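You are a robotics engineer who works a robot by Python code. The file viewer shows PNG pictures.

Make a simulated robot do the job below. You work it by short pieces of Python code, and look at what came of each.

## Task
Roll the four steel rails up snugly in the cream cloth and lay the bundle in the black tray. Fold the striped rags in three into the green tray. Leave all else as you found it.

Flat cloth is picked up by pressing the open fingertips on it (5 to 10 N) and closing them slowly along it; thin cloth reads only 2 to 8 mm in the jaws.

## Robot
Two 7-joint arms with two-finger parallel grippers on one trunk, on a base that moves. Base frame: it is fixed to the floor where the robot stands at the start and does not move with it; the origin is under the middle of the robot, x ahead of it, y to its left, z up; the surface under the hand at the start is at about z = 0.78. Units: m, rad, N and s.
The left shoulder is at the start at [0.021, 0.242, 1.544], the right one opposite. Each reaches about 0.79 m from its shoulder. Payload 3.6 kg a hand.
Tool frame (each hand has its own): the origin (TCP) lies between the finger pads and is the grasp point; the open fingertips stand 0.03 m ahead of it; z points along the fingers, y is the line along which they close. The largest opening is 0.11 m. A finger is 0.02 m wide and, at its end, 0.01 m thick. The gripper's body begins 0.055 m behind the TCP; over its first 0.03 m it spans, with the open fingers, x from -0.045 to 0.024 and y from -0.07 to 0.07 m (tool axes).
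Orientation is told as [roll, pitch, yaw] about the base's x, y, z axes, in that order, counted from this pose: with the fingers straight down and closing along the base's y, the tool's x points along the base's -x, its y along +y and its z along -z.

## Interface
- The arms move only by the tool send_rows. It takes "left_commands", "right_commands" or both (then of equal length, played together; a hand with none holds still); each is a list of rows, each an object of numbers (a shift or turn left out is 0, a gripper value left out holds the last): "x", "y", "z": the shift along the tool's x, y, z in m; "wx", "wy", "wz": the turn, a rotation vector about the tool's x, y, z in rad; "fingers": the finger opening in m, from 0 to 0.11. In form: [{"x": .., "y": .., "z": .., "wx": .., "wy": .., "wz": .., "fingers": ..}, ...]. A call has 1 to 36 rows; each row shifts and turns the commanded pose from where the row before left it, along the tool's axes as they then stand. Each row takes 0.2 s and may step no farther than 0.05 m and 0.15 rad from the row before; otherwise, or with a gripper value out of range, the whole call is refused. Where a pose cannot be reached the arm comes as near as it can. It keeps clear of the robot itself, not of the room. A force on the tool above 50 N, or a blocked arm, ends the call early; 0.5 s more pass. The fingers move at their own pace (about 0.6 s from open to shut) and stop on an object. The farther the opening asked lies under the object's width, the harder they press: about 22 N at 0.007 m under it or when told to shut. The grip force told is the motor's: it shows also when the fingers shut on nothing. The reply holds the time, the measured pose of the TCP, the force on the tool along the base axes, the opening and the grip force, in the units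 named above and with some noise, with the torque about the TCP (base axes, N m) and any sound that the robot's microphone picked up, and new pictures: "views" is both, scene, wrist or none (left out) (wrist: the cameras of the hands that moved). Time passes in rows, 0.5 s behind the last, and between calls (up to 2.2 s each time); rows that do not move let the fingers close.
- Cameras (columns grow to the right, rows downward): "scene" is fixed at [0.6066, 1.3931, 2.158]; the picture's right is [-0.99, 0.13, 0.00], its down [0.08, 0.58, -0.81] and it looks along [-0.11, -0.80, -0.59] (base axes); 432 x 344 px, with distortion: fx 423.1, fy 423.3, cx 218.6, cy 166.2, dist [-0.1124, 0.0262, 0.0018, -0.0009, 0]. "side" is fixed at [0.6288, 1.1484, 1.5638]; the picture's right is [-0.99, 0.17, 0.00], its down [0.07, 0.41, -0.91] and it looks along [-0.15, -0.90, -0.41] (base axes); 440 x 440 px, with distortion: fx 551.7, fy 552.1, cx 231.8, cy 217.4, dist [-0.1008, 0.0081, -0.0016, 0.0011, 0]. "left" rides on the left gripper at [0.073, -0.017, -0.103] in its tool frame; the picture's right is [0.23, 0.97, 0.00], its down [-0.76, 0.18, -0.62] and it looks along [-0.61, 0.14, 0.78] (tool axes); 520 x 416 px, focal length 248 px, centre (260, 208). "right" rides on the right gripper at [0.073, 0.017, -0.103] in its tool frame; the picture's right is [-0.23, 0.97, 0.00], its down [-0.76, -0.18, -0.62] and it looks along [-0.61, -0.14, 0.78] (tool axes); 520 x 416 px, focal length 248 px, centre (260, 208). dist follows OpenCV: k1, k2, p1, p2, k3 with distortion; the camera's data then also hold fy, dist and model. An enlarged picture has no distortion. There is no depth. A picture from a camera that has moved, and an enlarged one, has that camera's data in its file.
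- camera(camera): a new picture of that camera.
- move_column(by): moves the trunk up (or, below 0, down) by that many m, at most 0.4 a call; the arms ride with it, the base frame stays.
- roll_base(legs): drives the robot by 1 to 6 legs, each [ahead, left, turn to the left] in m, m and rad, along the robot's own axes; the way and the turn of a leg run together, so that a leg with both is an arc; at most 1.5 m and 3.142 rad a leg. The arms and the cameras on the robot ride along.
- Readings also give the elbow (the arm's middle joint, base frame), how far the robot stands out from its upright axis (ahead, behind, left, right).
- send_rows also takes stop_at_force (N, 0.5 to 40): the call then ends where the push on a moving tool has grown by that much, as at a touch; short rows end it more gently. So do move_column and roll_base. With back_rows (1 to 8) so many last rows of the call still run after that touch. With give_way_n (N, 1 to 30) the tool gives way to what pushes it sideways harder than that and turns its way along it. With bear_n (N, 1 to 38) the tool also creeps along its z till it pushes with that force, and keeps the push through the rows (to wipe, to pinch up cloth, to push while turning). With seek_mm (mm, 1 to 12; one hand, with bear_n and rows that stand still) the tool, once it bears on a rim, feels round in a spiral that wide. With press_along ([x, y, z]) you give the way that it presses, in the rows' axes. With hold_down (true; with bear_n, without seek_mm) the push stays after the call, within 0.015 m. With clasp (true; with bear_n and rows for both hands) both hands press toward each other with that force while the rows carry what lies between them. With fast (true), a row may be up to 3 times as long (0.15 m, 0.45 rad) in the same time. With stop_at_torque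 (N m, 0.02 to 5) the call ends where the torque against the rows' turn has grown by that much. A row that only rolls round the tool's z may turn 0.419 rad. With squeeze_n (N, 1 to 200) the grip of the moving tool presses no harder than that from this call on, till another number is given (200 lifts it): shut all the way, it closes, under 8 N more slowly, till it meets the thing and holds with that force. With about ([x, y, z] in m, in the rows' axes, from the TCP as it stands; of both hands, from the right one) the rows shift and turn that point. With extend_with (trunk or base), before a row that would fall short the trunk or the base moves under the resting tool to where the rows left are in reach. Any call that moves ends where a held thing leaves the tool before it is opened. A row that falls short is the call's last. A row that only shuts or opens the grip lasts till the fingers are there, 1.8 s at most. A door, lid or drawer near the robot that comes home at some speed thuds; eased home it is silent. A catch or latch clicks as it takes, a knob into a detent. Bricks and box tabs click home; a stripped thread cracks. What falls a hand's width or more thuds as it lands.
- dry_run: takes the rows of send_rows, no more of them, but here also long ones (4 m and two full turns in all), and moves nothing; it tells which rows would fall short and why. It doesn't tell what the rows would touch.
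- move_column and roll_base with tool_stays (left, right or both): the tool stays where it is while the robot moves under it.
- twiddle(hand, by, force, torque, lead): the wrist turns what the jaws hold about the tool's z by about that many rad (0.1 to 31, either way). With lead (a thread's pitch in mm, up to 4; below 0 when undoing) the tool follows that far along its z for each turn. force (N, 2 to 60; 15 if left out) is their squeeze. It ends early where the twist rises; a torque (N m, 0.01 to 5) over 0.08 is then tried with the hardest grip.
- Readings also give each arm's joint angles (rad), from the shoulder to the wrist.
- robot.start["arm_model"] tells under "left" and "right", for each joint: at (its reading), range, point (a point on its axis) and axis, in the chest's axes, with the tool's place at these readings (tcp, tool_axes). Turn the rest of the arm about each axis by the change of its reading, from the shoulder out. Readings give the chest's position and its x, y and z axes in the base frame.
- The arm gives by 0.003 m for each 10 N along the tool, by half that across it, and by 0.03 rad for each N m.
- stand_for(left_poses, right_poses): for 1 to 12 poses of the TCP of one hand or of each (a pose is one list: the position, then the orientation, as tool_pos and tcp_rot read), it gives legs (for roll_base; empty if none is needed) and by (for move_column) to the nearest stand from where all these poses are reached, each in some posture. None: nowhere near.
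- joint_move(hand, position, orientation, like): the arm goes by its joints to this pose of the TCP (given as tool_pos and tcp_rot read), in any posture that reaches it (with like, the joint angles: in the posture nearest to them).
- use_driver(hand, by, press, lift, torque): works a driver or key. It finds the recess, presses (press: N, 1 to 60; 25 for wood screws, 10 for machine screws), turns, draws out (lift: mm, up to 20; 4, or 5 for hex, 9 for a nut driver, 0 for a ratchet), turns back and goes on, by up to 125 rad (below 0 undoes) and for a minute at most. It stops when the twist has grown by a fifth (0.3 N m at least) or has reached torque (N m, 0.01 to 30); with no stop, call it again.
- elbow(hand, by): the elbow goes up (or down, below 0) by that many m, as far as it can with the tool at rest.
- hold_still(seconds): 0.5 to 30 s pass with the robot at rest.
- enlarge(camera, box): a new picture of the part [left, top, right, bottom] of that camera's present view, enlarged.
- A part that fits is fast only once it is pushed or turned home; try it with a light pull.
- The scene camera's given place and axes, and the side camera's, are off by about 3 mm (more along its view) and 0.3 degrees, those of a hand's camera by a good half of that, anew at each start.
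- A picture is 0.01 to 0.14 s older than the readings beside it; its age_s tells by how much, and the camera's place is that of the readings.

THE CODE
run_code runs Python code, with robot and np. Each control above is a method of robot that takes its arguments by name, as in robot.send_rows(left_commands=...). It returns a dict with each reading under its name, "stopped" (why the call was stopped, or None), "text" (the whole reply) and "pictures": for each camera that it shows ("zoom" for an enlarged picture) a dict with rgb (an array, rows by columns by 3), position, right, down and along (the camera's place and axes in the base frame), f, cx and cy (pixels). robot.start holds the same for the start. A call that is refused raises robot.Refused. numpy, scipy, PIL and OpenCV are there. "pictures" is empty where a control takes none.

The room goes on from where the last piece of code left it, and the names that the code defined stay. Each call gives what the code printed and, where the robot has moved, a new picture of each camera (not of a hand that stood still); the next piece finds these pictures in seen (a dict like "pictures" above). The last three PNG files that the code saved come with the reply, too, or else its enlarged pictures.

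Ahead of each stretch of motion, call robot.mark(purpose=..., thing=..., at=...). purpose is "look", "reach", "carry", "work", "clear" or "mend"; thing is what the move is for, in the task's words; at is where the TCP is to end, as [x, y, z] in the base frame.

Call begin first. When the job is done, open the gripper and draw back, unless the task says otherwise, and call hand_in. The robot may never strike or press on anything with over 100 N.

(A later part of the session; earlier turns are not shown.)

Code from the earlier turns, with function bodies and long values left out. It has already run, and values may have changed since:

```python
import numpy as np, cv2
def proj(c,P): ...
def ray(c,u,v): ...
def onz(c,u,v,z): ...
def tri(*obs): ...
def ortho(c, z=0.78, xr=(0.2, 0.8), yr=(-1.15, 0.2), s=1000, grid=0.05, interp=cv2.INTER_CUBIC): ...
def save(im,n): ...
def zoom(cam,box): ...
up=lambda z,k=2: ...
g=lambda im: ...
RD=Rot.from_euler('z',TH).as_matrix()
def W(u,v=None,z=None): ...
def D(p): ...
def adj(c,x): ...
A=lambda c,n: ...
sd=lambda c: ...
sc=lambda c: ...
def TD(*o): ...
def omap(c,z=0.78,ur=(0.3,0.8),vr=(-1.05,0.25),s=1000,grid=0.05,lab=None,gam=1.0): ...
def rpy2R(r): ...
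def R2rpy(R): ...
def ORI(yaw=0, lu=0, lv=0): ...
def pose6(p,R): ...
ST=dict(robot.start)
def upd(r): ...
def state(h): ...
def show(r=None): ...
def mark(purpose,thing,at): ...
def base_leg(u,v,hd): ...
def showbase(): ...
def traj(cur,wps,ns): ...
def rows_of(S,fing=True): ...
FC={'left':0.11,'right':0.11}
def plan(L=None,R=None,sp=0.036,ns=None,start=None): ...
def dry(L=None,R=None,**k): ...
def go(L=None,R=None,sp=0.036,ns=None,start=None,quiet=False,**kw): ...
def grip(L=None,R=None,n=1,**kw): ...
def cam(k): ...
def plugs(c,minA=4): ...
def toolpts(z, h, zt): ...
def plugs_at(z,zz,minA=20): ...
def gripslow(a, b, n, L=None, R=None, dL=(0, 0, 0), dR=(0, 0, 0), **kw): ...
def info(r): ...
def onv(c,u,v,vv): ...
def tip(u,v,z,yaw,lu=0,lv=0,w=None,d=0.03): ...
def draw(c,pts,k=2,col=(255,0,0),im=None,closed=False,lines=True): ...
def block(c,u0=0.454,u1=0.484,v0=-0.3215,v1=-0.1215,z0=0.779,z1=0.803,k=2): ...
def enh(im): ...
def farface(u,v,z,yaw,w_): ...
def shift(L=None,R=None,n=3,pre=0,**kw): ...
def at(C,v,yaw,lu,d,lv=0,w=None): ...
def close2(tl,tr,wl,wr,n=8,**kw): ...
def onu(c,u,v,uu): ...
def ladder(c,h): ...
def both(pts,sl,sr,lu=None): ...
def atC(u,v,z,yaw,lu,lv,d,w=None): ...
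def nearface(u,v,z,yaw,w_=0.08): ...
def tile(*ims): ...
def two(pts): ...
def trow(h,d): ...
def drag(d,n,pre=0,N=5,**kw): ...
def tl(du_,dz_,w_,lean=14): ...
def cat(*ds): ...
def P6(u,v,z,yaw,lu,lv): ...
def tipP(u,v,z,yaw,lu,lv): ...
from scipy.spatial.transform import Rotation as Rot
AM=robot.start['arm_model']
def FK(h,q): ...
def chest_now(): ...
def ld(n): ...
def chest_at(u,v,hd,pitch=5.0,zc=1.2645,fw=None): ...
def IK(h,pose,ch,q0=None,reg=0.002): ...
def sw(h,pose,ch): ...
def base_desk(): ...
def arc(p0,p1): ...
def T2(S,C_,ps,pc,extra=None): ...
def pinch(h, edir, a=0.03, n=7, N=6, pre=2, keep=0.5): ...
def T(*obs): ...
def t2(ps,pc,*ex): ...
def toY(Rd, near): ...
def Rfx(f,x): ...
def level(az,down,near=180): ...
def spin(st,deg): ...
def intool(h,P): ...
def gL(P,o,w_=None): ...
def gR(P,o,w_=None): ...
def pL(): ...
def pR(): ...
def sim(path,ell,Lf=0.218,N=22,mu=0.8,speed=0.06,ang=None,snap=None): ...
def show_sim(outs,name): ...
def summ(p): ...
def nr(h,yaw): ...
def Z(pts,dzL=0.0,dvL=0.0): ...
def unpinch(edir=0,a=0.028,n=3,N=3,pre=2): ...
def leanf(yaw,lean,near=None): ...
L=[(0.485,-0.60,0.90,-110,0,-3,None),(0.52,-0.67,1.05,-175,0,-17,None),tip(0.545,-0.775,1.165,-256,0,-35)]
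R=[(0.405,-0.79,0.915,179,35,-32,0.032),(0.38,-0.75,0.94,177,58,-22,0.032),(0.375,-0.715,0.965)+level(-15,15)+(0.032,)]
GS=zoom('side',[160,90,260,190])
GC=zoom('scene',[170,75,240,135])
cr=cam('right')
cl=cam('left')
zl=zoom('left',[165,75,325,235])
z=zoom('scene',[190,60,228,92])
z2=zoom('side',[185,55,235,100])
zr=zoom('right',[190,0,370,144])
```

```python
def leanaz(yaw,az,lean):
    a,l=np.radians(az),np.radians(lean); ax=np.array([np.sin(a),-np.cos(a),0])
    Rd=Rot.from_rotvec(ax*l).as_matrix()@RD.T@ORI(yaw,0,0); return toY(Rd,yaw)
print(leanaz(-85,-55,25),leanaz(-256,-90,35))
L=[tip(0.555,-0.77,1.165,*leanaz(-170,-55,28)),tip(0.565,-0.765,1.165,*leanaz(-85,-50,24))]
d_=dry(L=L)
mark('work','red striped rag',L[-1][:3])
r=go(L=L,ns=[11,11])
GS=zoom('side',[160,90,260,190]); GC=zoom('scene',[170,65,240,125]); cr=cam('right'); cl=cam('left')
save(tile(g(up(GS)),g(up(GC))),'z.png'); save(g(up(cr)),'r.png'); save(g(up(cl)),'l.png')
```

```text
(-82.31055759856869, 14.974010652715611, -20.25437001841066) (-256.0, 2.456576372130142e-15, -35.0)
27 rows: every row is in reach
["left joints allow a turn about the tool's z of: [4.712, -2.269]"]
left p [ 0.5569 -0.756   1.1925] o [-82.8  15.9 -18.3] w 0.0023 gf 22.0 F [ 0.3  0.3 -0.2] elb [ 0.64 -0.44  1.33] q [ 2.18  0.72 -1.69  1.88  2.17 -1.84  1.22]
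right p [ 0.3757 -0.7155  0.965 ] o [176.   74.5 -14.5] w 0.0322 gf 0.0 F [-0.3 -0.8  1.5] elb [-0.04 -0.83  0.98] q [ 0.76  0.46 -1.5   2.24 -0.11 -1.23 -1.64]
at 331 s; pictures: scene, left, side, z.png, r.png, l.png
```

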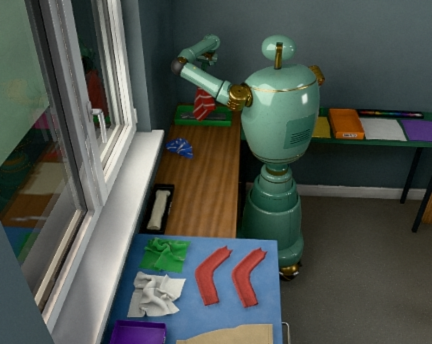

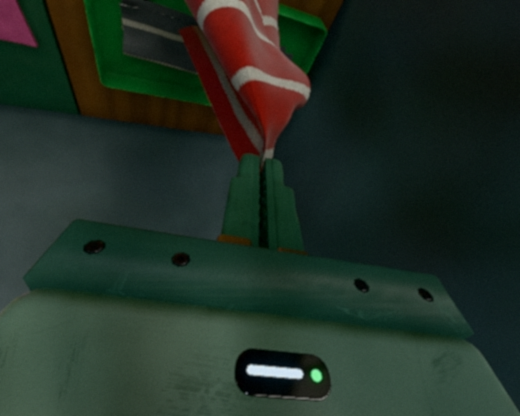

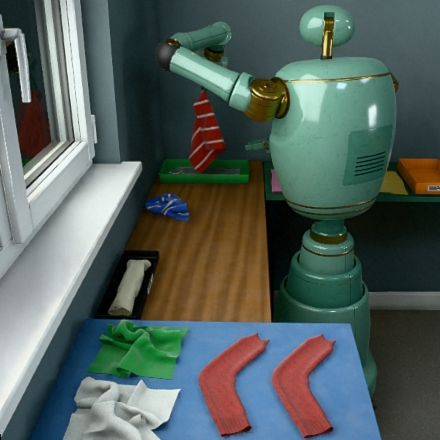

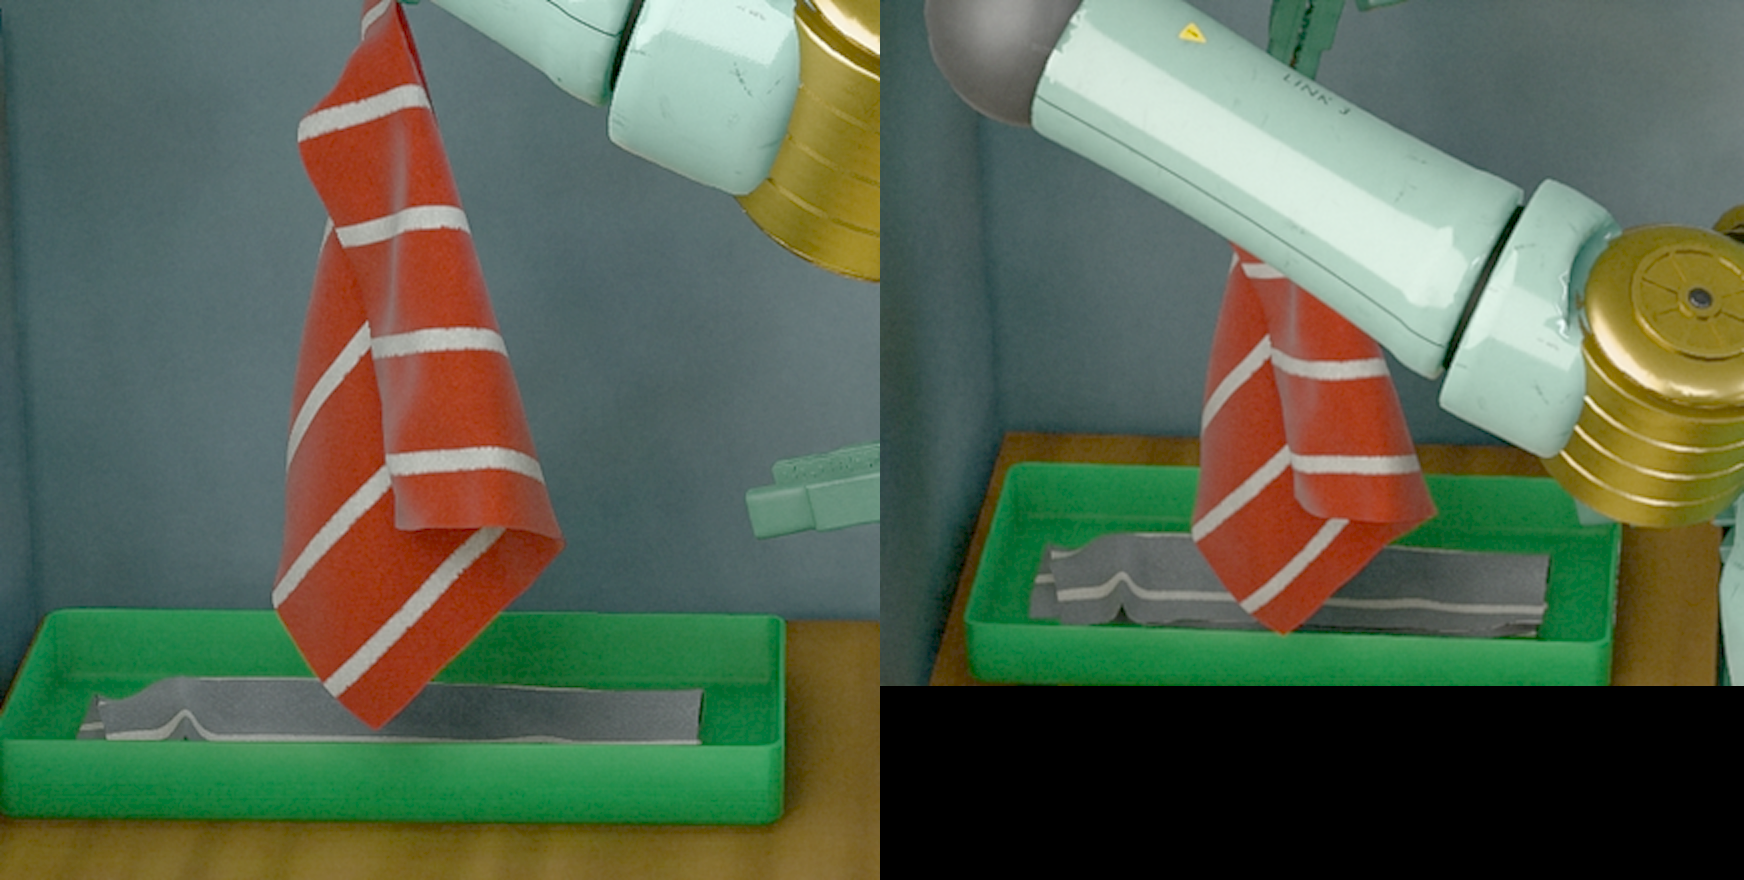

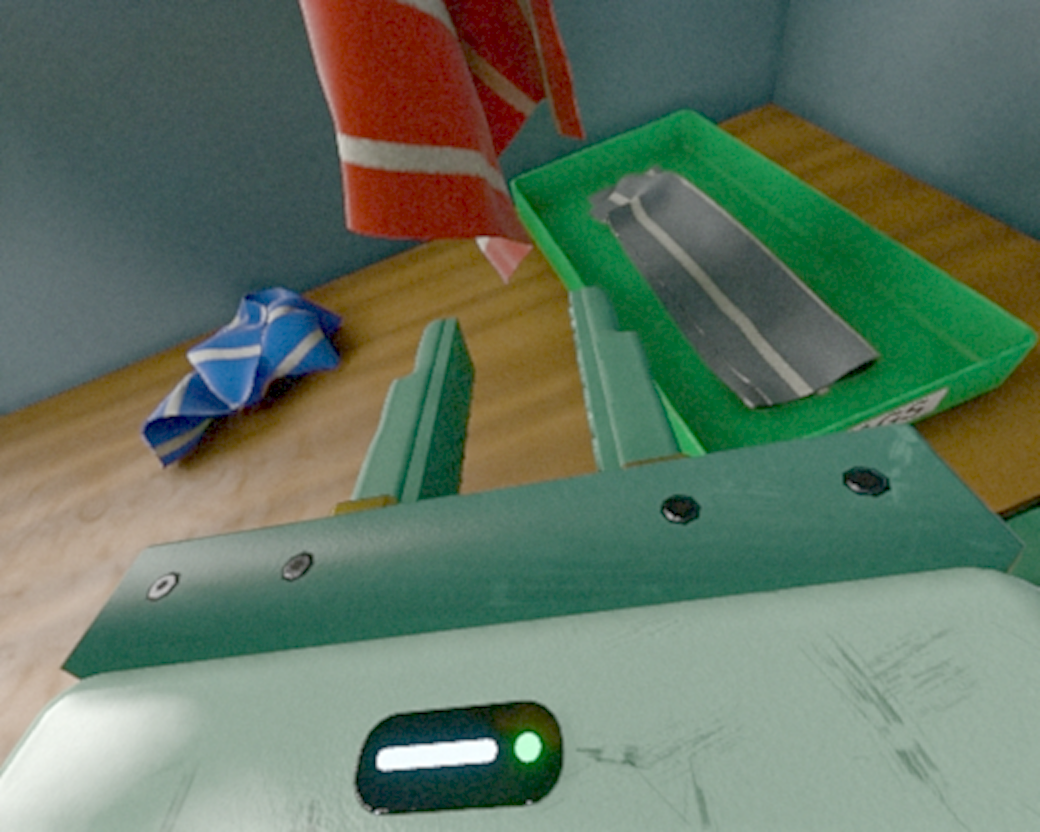

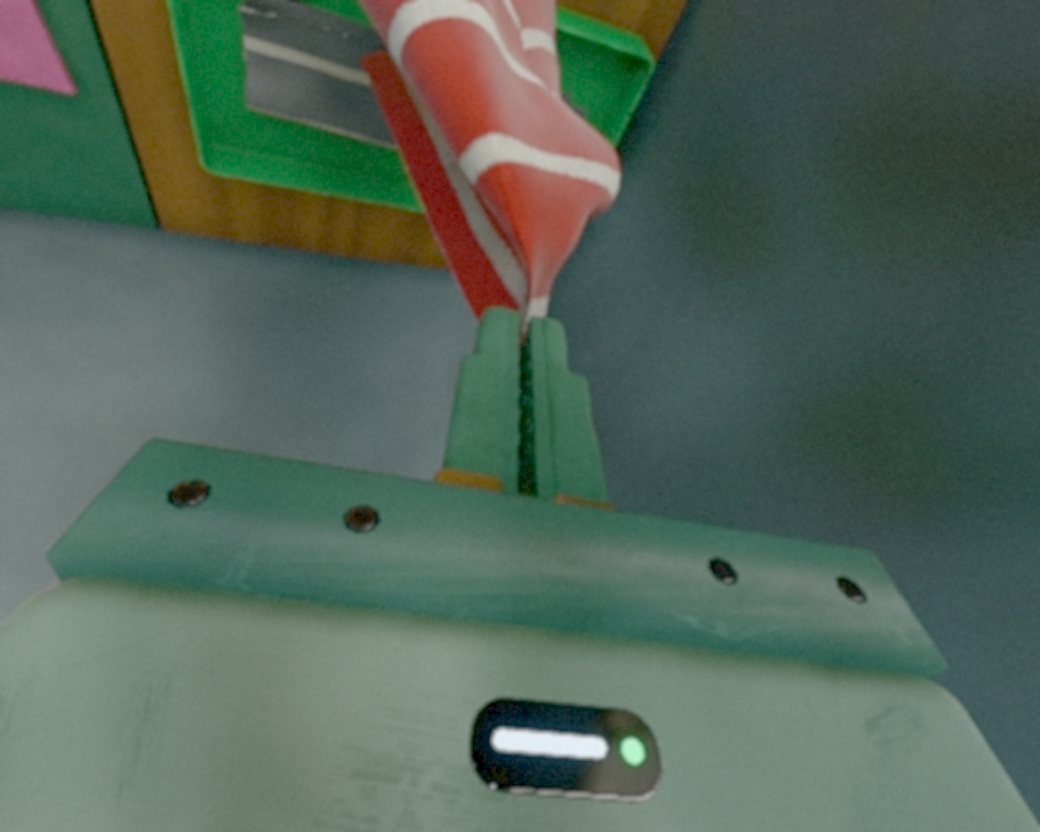

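```python
print(state('left'),state('right'))
```

```text
[  0.5569  -0.756    1.1925 -82.7518  15.9238 -18.2583   0.0023] [  0.3757  -0.7155   0.965  175.9822  74.4911 -14.5473   0.0322]
at 331 s; pictures: none, as the robot has not moved
```

```python
cr=cam('right'); cl=cam('left')
save(tile(g(up(cr,1.7)),g(up(cl,1.7))),'a.png')
cs=cam('side'); cn=cam('scene')
save(tile(up(cs,2),up(cn,2)),'b.png')
print(T((cr,583/2,138/2),(cl,362/2,58/2)))
```

```text
[ 0.5212 -0.7979  0.9486]
at 335 s; pictures: a.png, b.png
```

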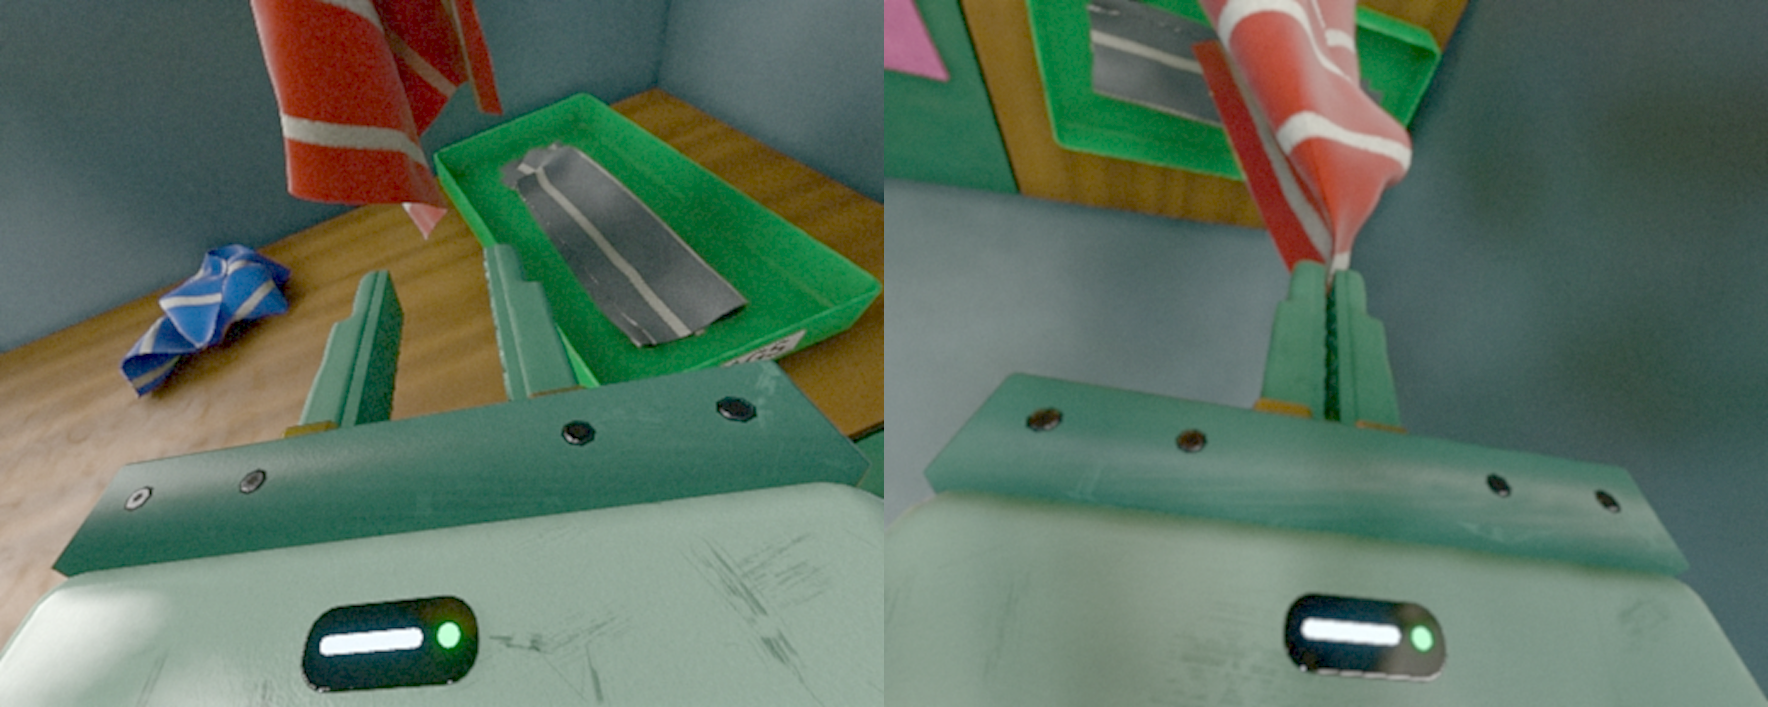

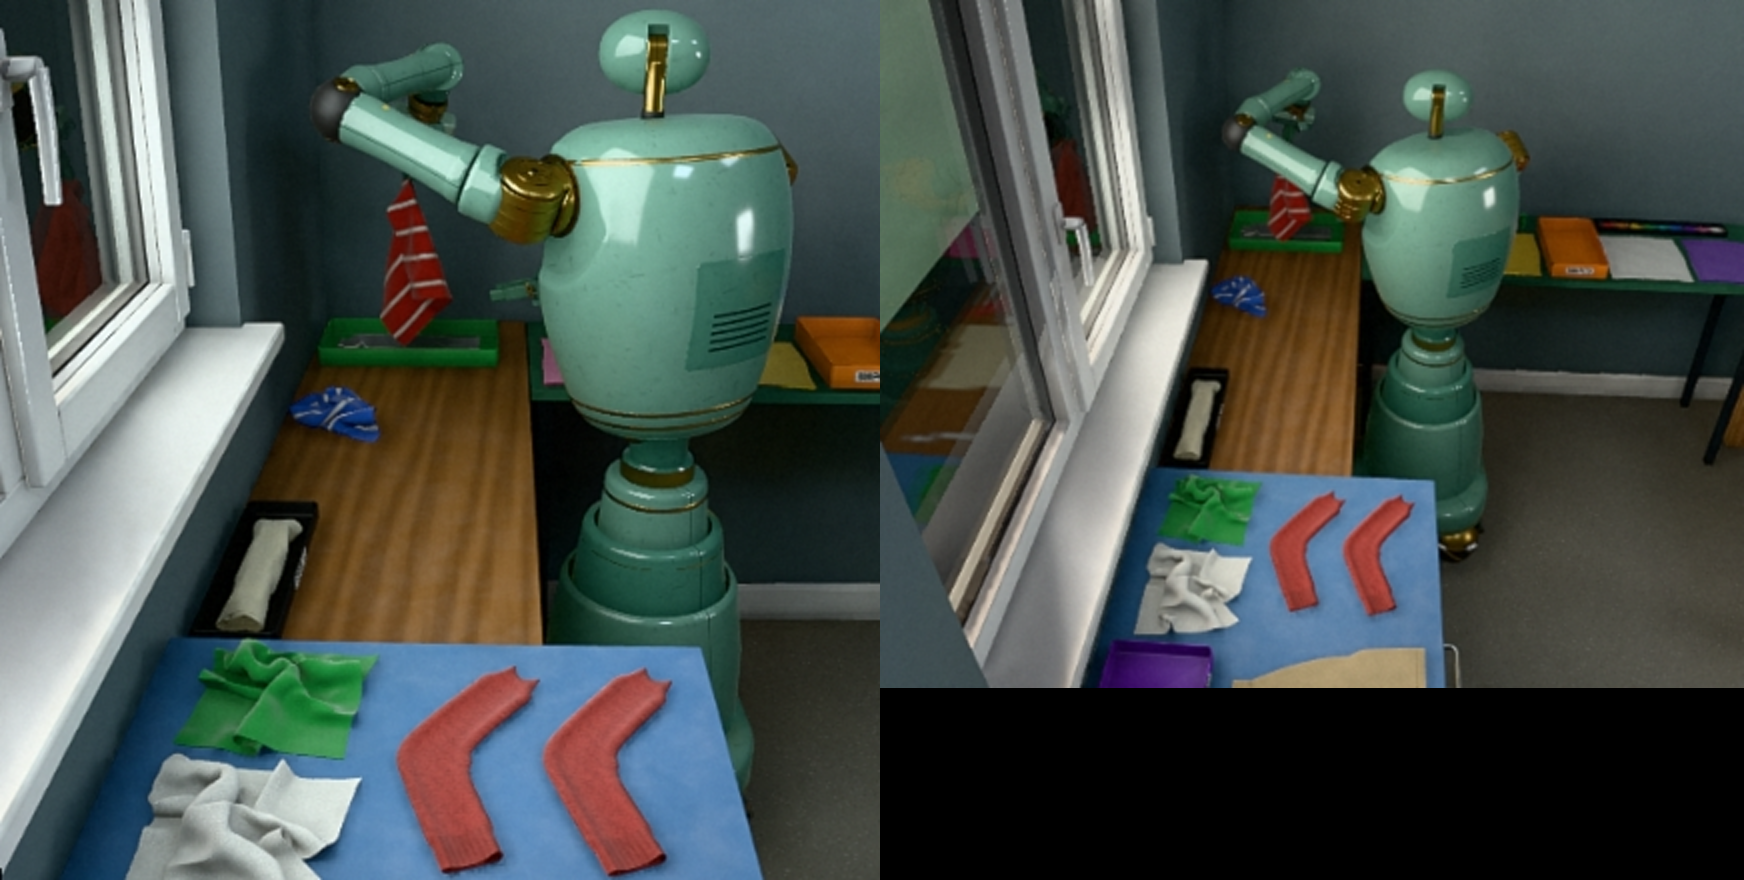

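```python
zr=zoom('right',[140,0,340,160]); zl=zoom('left',[140,0,340,160])
print(zr['rgb'].shape)
save(tile(g(up(zr,1.7)),g(up(zl,1.7))),'a.png')
zs=zoom('side',[170,70,280,180]); zn=zoom('scene',[170,60,250,130])
save(tile(g(up(zs,1.8)),g(up(zn,1.8))),'b.png')
print(zs['rgb'].shape,zn['rgb'].shape)
```

```text
(416, 520, 3)
(440, 440, 3) (343, 432, 3)
at 335 s; pictures: a.png, b.png
```

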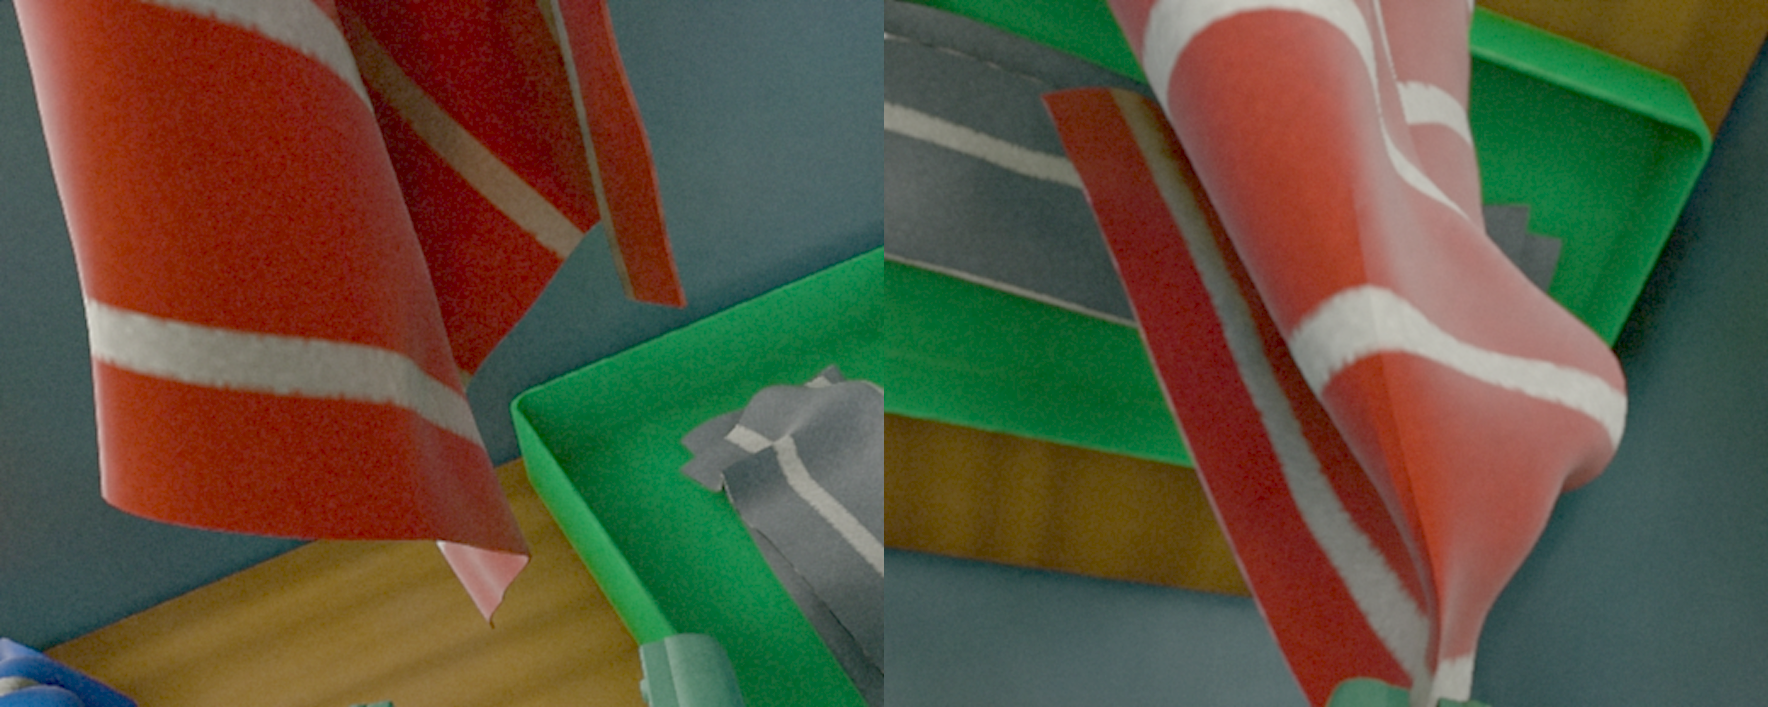

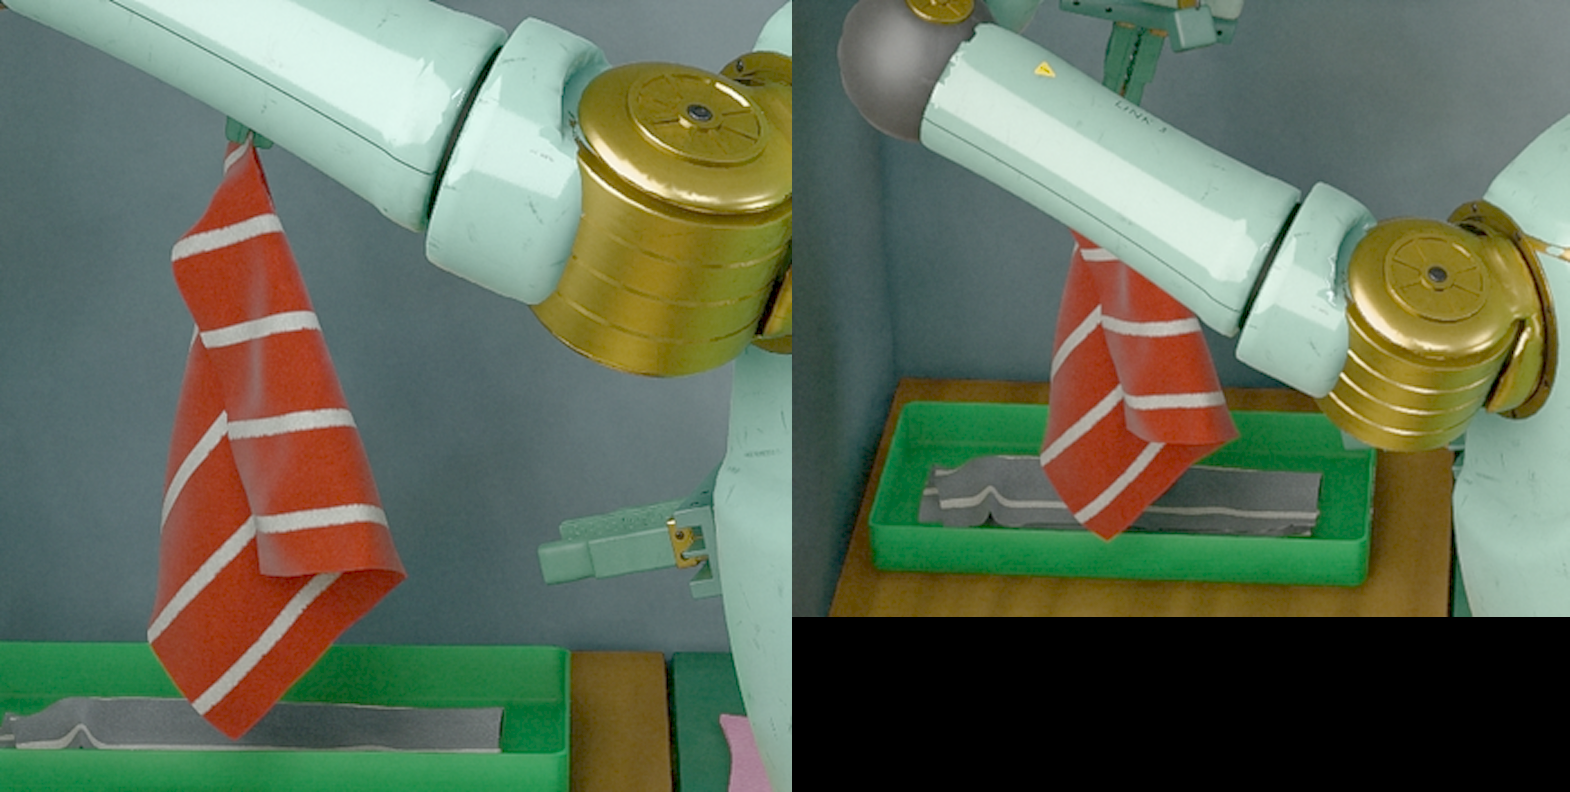

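```python
k=1.7
def TT(*o):
    p,e=tri(*o); return np.round(D(p),4),np.round(np.array(e)*1000,1)
print('A',TT((zr,685/k,305/k),(zl,(1043-884)/k,95/k)))
print('s0',TT((zr,634/k,299/k),(zl,(1112-884)/k,88/k)))
print('s1',TT((zr,627/k,294/k),(zl,(1142-884)/k,96/k)))
print('lobe',TT((zr,528/k,555/k),(sd(zs),406/1.8,576/1.8),(sc(zn),(1239-792)/1.8,435/1.8)))
print('Dcorner',TT((zr,105/k,497/k),(sd(zs),260/1.8,574/1.8)))
print('bottom',TT((zr,491/k,626/k),(sd(zs),235/1.8,739/1.8)))
# free edge of the wing: intersect planes from the two cameras
def edge3(c1,p1,c2,q1,q2):
    n=np.cross(ray(c2,*q1),ray(c2,*q2)); d=ray(c1,*p1); t=n@(np.array(c2['position'])-c1['position'])/(n@d)
    return np.round(D(np.array(c1['position'])+t*d),4)
for p in [(668,225),(650,140),(625,70),(606,0)]:
    print(p,edge3(zr,(p[0]/k,p[1]/k),zl,((1043-884)/k,95/k),((1198-884)/k,465/k)))
```

```text
A (array([ 0.5154, -0.7958,  0.9489]), array([2.4, 2.4]))
s0 (array([ 0.5308, -0.7906,  0.9466]), array([2.8, 2.8]))
s1 (array([ 0.538 , -0.7914,  0.9446]), array([2.7, 2.7]))
lobe (array([ 0.4809, -0.7428,  0.9347]), array([3.5, 4. , 2.3]))
Dcorner (array([ 0.5466, -0.6666,  0.9529]), array([11.1, 11.1]))
bottom (array([ 0.5735, -0.7412,  0.8474]), array([0.3, 0.3]))
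(668, 225) [ 0.5149 -0.7917  0.9643]
(650, 140) [ 0.518  -0.7911  0.9783]
(625, 70) [ 0.5192 -0.7885  0.9899]
(606, 0) [ 0.521  -0.7873  1.0001]
at 335 s; pictures: none, as the robot has not moved
```

```python
def onray(c,x,y,P):
    d=ray(c,x,y); o=np.array(c['position']); return np.round(D(o+d*((W(np.array(P))-o)@d)),4)
Ar=onray(zr,685/k,305/k,[0.5154,-0.7958,0.9489]); print(Ar, onray(zr,634/k,299/k,[0.5308,-0.7906,0.9466]), onray(zr,627/k,294/k,[0.538,-0.7914,0.9446]))
o=level(0,10); print(o)
o1=level(-6,12)
w1=tip(0.452,-0.785,0.968,*o1,0.030); w2=tip(0.495,-0.792,0.965,*o,0.030); w3=tip(0.538,-0.7905,0.959,*o,0.030)
dry(R=[w1,w2,w3])
print(ST['right_elbow'] if 'right_elbow' in ST else [k_ for k_ in ST])
```

```text
[ 0.5157 -0.7937  0.9479] [ 0.5311 -0.788   0.9455] [ 0.5383 -0.7889  0.9436]
(180.0, 80.0, 0.0)
7 rows: every row is in reach
[-0.2032, -0.8091, 0.9788]
at 335 s; pictures: scene, side
```

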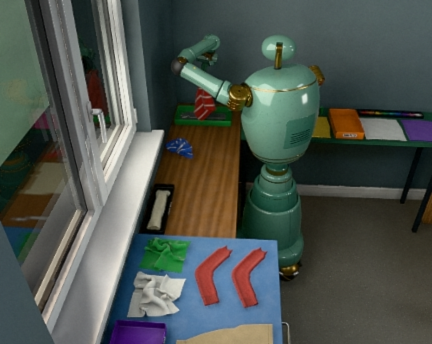

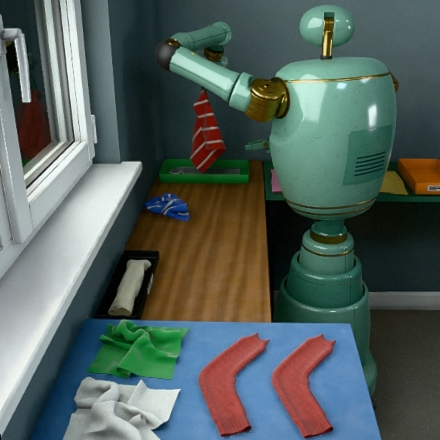

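```python
mark('reach','red striped rag',w3)
r=go(R=[w1,w2,w3])
zr=zoom('right',[180,60,340,200]); zl=zoom('left',[110,0,290,130])
save(tile(g(up(zr,1.7)),g(up(zl,1.7))),'a.png')
print(D(ST['right_elbow']))
```

```text
["right joints allow a turn about the tool's z of: [3.491, -2.793]"]
left p [ 0.557  -0.756   1.1926] o [-82.8  15.9 -18.3] w 0.0023 gf 22.4 F [ 0.3  0.5 -0.2] elb [ 0.64 -0.44  1.33] q [ 2.18  0.72 -1.69  1.88  2.17 -1.84  1.22]
right p [ 0.5084 -0.7898  0.9645] o [180.   79.9   0.2] w 0.0322 gf 0.2 F [-0.4 -0.8  1.6] elb [ 0.05 -0.87  1.04] q [ 1.08  0.3  -1.5   1.64 -0.2  -0.43 -1.7 ]
[ 0.0457 -0.8697  1.037 ]
at 337 s; pictures: scene, right, side, a.png
```

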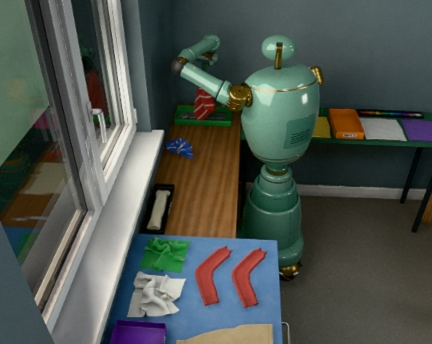

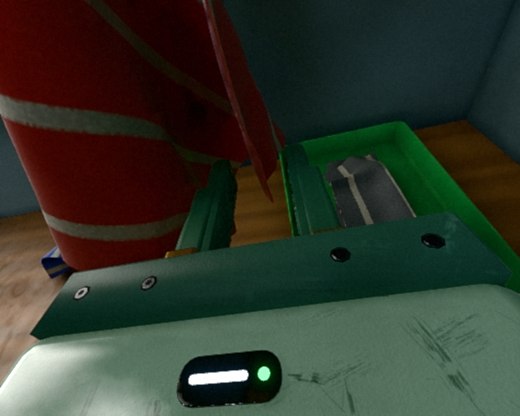

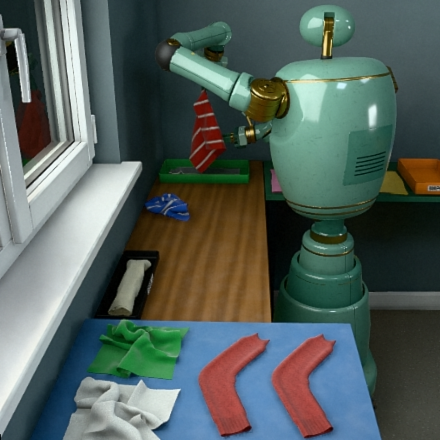

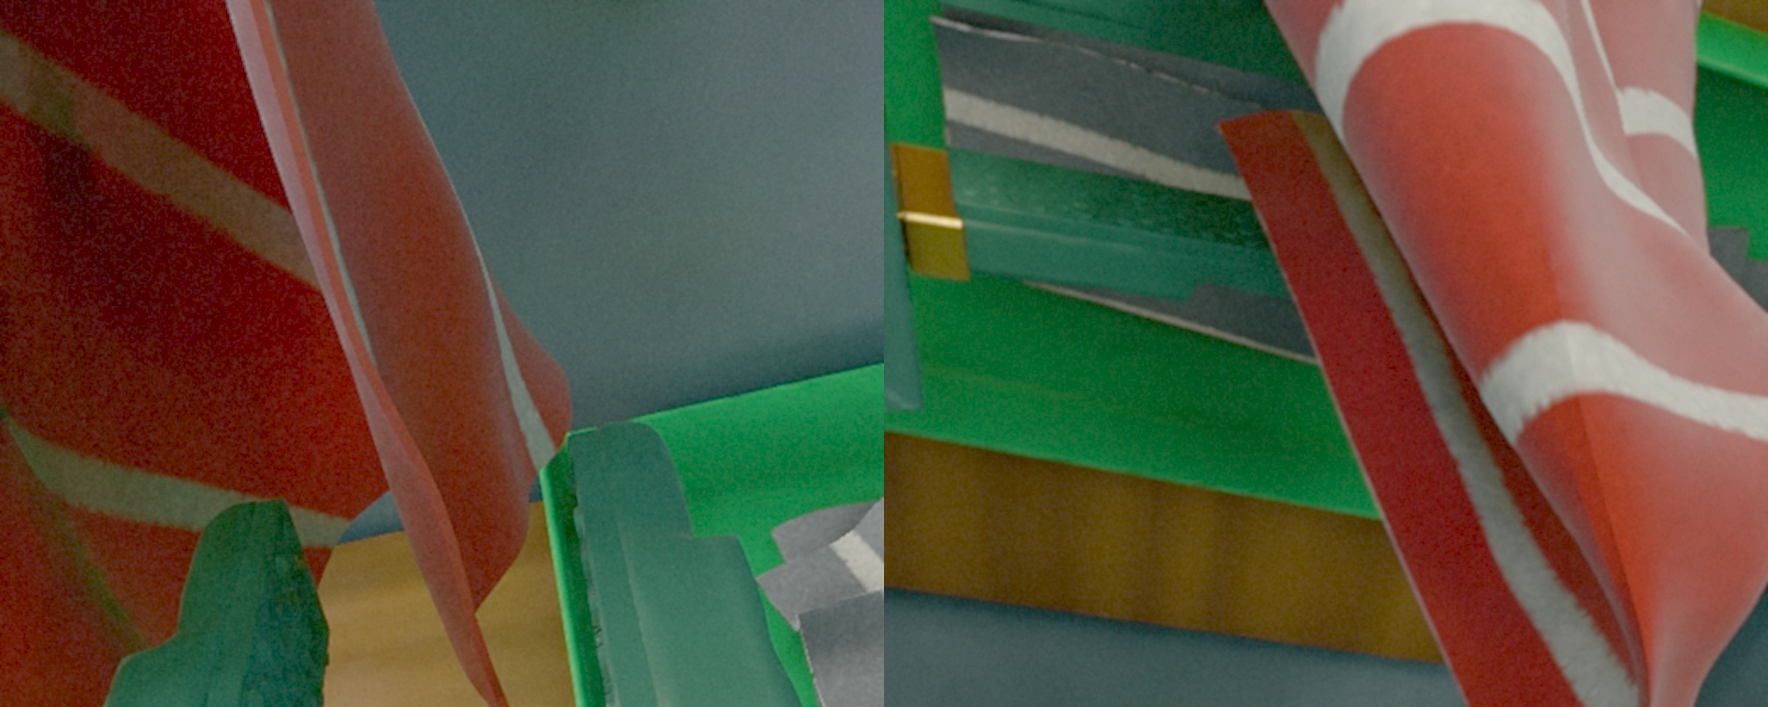

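```python
cr=seen['right']
A_=TT((cr,271,204),(zl,(1218-884)/k,122/k)); print(A_, intool('right',A_[0]))
p=intool('right',A_[0])
if -0.022<p[0]<-0.004 and -0.002<p[2]<0.016:
    mark('reach','red striped rag',state('right'))
    r=upd(robot.send_rows(right_commands=[{'fingers':0.0}])); FC['right']=0.0; show(r)
zr=zoom('right',[160,60,360,230]); zl=zoom('left',[110,0,290,130])
save(tile(g(up(zr,1.7)),g(up(zl,1.7))),'a.png')
```

```text
(array([ 0.5154, -0.7969,  0.9515]), array([3.3, 3.3])) [-0.0116  0.0071  0.0091]
left p [ 0.5572 -0.7559  1.1925] o [-82.8  15.9 -18.3] w 0.0023 gf 22.6 F [ 0.3  0.4 -0.2] elb [ 0.64 -0.44  1.33] q [ 2.18  0.72 -1.69  1.88  2.17 -1.84  1.22]
right p [ 0.5087 -0.7899  0.964 ] o [179.9  79.8   0.1] w 0.002 gf 21.8 F [-0.2 -0.7  1.5] elb [ 0.05 -0.87  1.04] q [ 1.08  0.3  -1.5   1.64 -0.2  -0.43 -1.7 ]
at 338 s; pictures: scene, right, side, a.png
```

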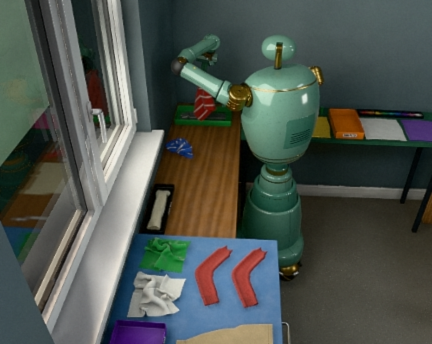

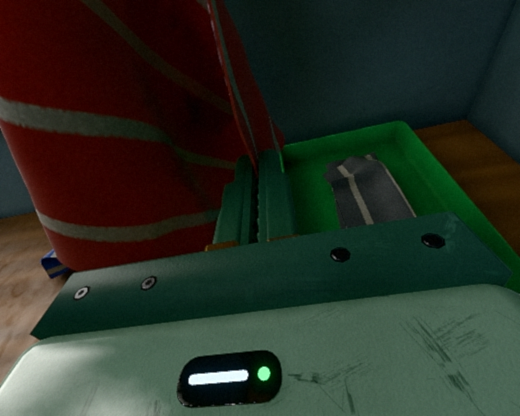

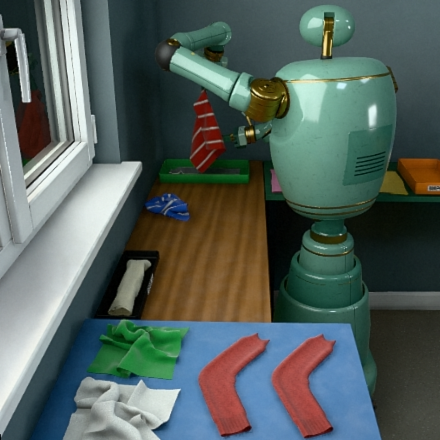

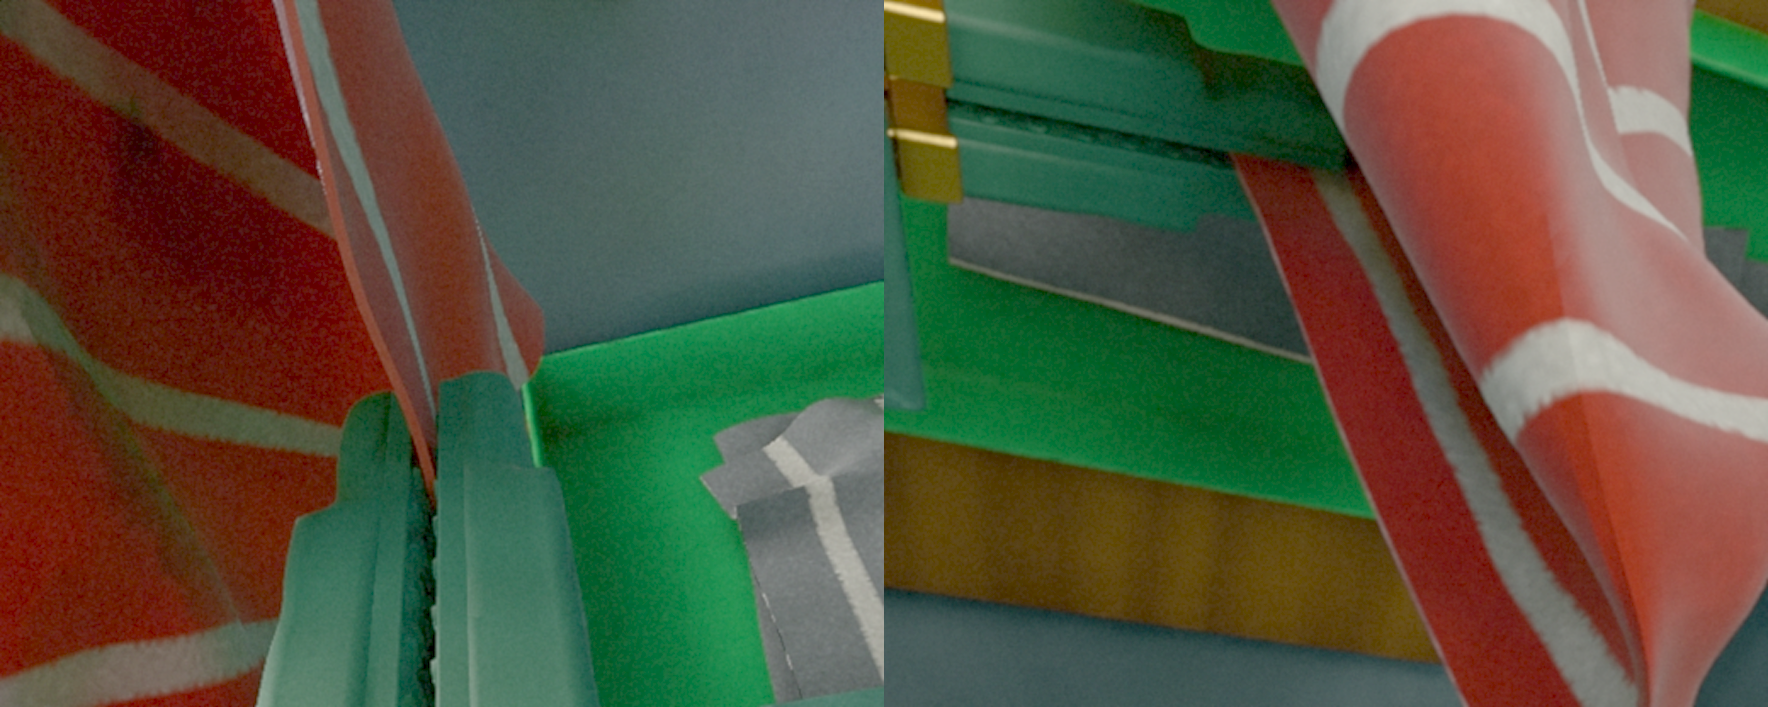

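```python
L=[tip(0.600,-0.800,1.158,-84,13,-24),tip(0.640,-0.838,1.115,-85,10,-30),tip(0.653,-0.865,1.075,-85,8,-32)]
R=[tip(0.492,-0.812,1.030,180,56,-2),tip(0.457,-0.845,1.072,180,30,-4),tip(0.449,-0.865,1.075,180,17,-5)]
dry(L=L,R=R)
ch=chest_now()
for h,ws in(('left',L+[tip(0.657,-0.95,0.945,-85,8,-32),tip(0.657,-0.85,0.855,-85,8,-32),tip(0.657,-0.905,0.815,-85,8,-32),tip(0.657,-0.905,0.815,-85,20,-20),tip(0.657,-0.905,0.815,-85,25,-10)]),
            ('right',R+[tip(0.449,-0.95,0.945,180,17,-5),tip(0.449,-0.85,0.855,180,17,-5),tip(0.449,-0.905,0.815,180,20,15),tip(0.449,-0.915,0.815,180,25,25),tip(0.449,-0.915,0.815,180,30,35)])):
    q=None
    for w in ws:
        q,e,pts=IK(h,w,ch,q); print(h,np.round(w[:6],3),round(e,4),np.round(q,2),'elb',np.round(pts[3],2),'wr',np.round(pts[5],2))
print(np.round(AM['left']['range'],2),np.round(AM['right']['range'],2))
```

```text
10 rows: every row is in reach
left [  0.594  -0.788   1.185 -84.     13.    -24.   ] 0.0 [ 2.06  0.74 -1.62  1.75  2.03 -1.71  1.  ] elb [ 0.65 -0.44  1.3 ] wr [ 0.55 -0.71  1.35]
left [  0.635  -0.823   1.141 -85.     10.    -30.   ] 0.0 [ 1.89  0.76 -1.57  1.61  1.84 -1.47  0.76] elb [ 0.65 -0.45  1.26] wr [ 0.61 -0.73  1.3 ]
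left [  0.649  -0.849   1.1   -85.      8.    -32.   ] 0.0 [ 1.78  0.72 -1.56  1.5   1.76 -1.32  0.65] elb [ 0.65 -0.46  1.24] wr [ 0.63 -0.75  1.26]
left [  0.653  -0.934   0.97  -85.      8.    -32.   ] 0.0 [ 1.55  0.39 -1.58  0.98  1.62 -1.03  0.38] elb [ 0.6  -0.55  1.17] wr [ 0.63 -0.83  1.13]
left [  0.653  -0.834   0.88  -85.      8.    -32.   ] 0.0 [ 1.37  0.69 -1.63  1.39  1.31 -0.88  0.58] elb [ 0.64 -0.46  1.13] wr [ 0.63 -0.73  1.04]
left [  0.653  -0.889   0.84  -85.      8.    -32.   ] 0.0 [ 1.31  0.45 -1.6   1.    1.39 -0.78  0.36] elb [ 0.6  -0.52  1.1 ] wr [ 0.63 -0.79  1.  ]
left [  0.647  -0.895   0.841 -85.     20.    -20.   ] 0.0 [ 1.38  0.29 -1.7   0.91  1.3  -1.07  0.59] elb [ 0.57 -0.56  1.11] wr [ 0.59 -0.83  1.01]
left [  0.645  -0.9     0.842 -85.     25.    -10.   ] 0.0 [ 1.38  0.1  -1.71  0.64  1.37 -1.26  0.57] elb [ 0.53 -0.6   1.11] wr [ 0.57 -0.87  1.01]
right [  0.467  -0.811   1.047 180.     56.     -2.   ] 0.0001 [ 1.77  0.37 -1.85  1.89  0.84 -0.72 -1.82] elb [ 0.06 -0.92  1.23] wr [ 0.31 -0.8   1.15]
right [  0.442  -0.843   1.098 180.     30.     -4.   ] 0.0001 [ 1.95  0.31 -1.73  1.69  1.83 -1.19 -2.32] elb [ 0.07 -0.91  1.29] wr [ 0.35 -0.83  1.26]
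right [  0.44   -0.862   1.104 180.     17.     -5.   ] 0.0 [ 1.99  0.2  -1.75  1.47  2.13 -1.45 -2.42] elb [ 0.1  -0.89  1.3 ] wr [ 0.39 -0.85  1.28]
right [  0.44   -0.947   0.974 180.     17.     -5.   ] 0.0 [ 1.71  0.21 -1.81  1.2   1.92 -1.25 -2.74] elb [ 0.1  -0.9   1.21] wr [ 0.39 -0.93  1.15]
right [  0.44   -0.847   0.884 180.     17.     -5.   ] 0.0 [ 1.58  0.13 -1.91  1.4   1.61 -1.13 -2.39] elb [ 0.12 -0.89  1.17] wr [ 0.39 -0.83  1.06]
right [  0.439  -0.913   0.842 180.     20.     15.   ] 0.0169 [ 1.08  0.1  -1.01  0.97  1.58 -1.56 -2.99] elb [ 0.1  -0.85  1.04] wr [ 0.37 -0.95  1.02]
right [  0.438  -0.928   0.84  180.     25.     25.   ] 0.0473 [ 0.99  0.06 -0.73  0.97  1.57 -1.75 -2.99] elb [ 0.1  -0.83  1.03] wr [ 0.36 -0.97  1.02]
right [  0.437  -0.932   0.836 180.     30.     35.   ] 0.0718 [ 0.91 -0.04 -0.37  0.94  1.57 -2.04 -2.99] elb [ 0.11 -0.81  1.01] wr [ 0.34 -0.99  1.02]
[[-1.15  2.97]
 [-0.4   2.57]
 [-2.57  2.57]
 [ 0.03  2.51]
 [-2.86  2.86]
 [-2.86  2.86]
 [-3.    3.  ]] [[-1.15  2.97]
 [-0.4   2.57]
 [-2.57  2.57]
 [ 0.03  2.51]
 [-2.86  2.86]
 [-2.86  2.86]
 [-3.    3.  ]]
at 338 s; pictures: scene, side
```

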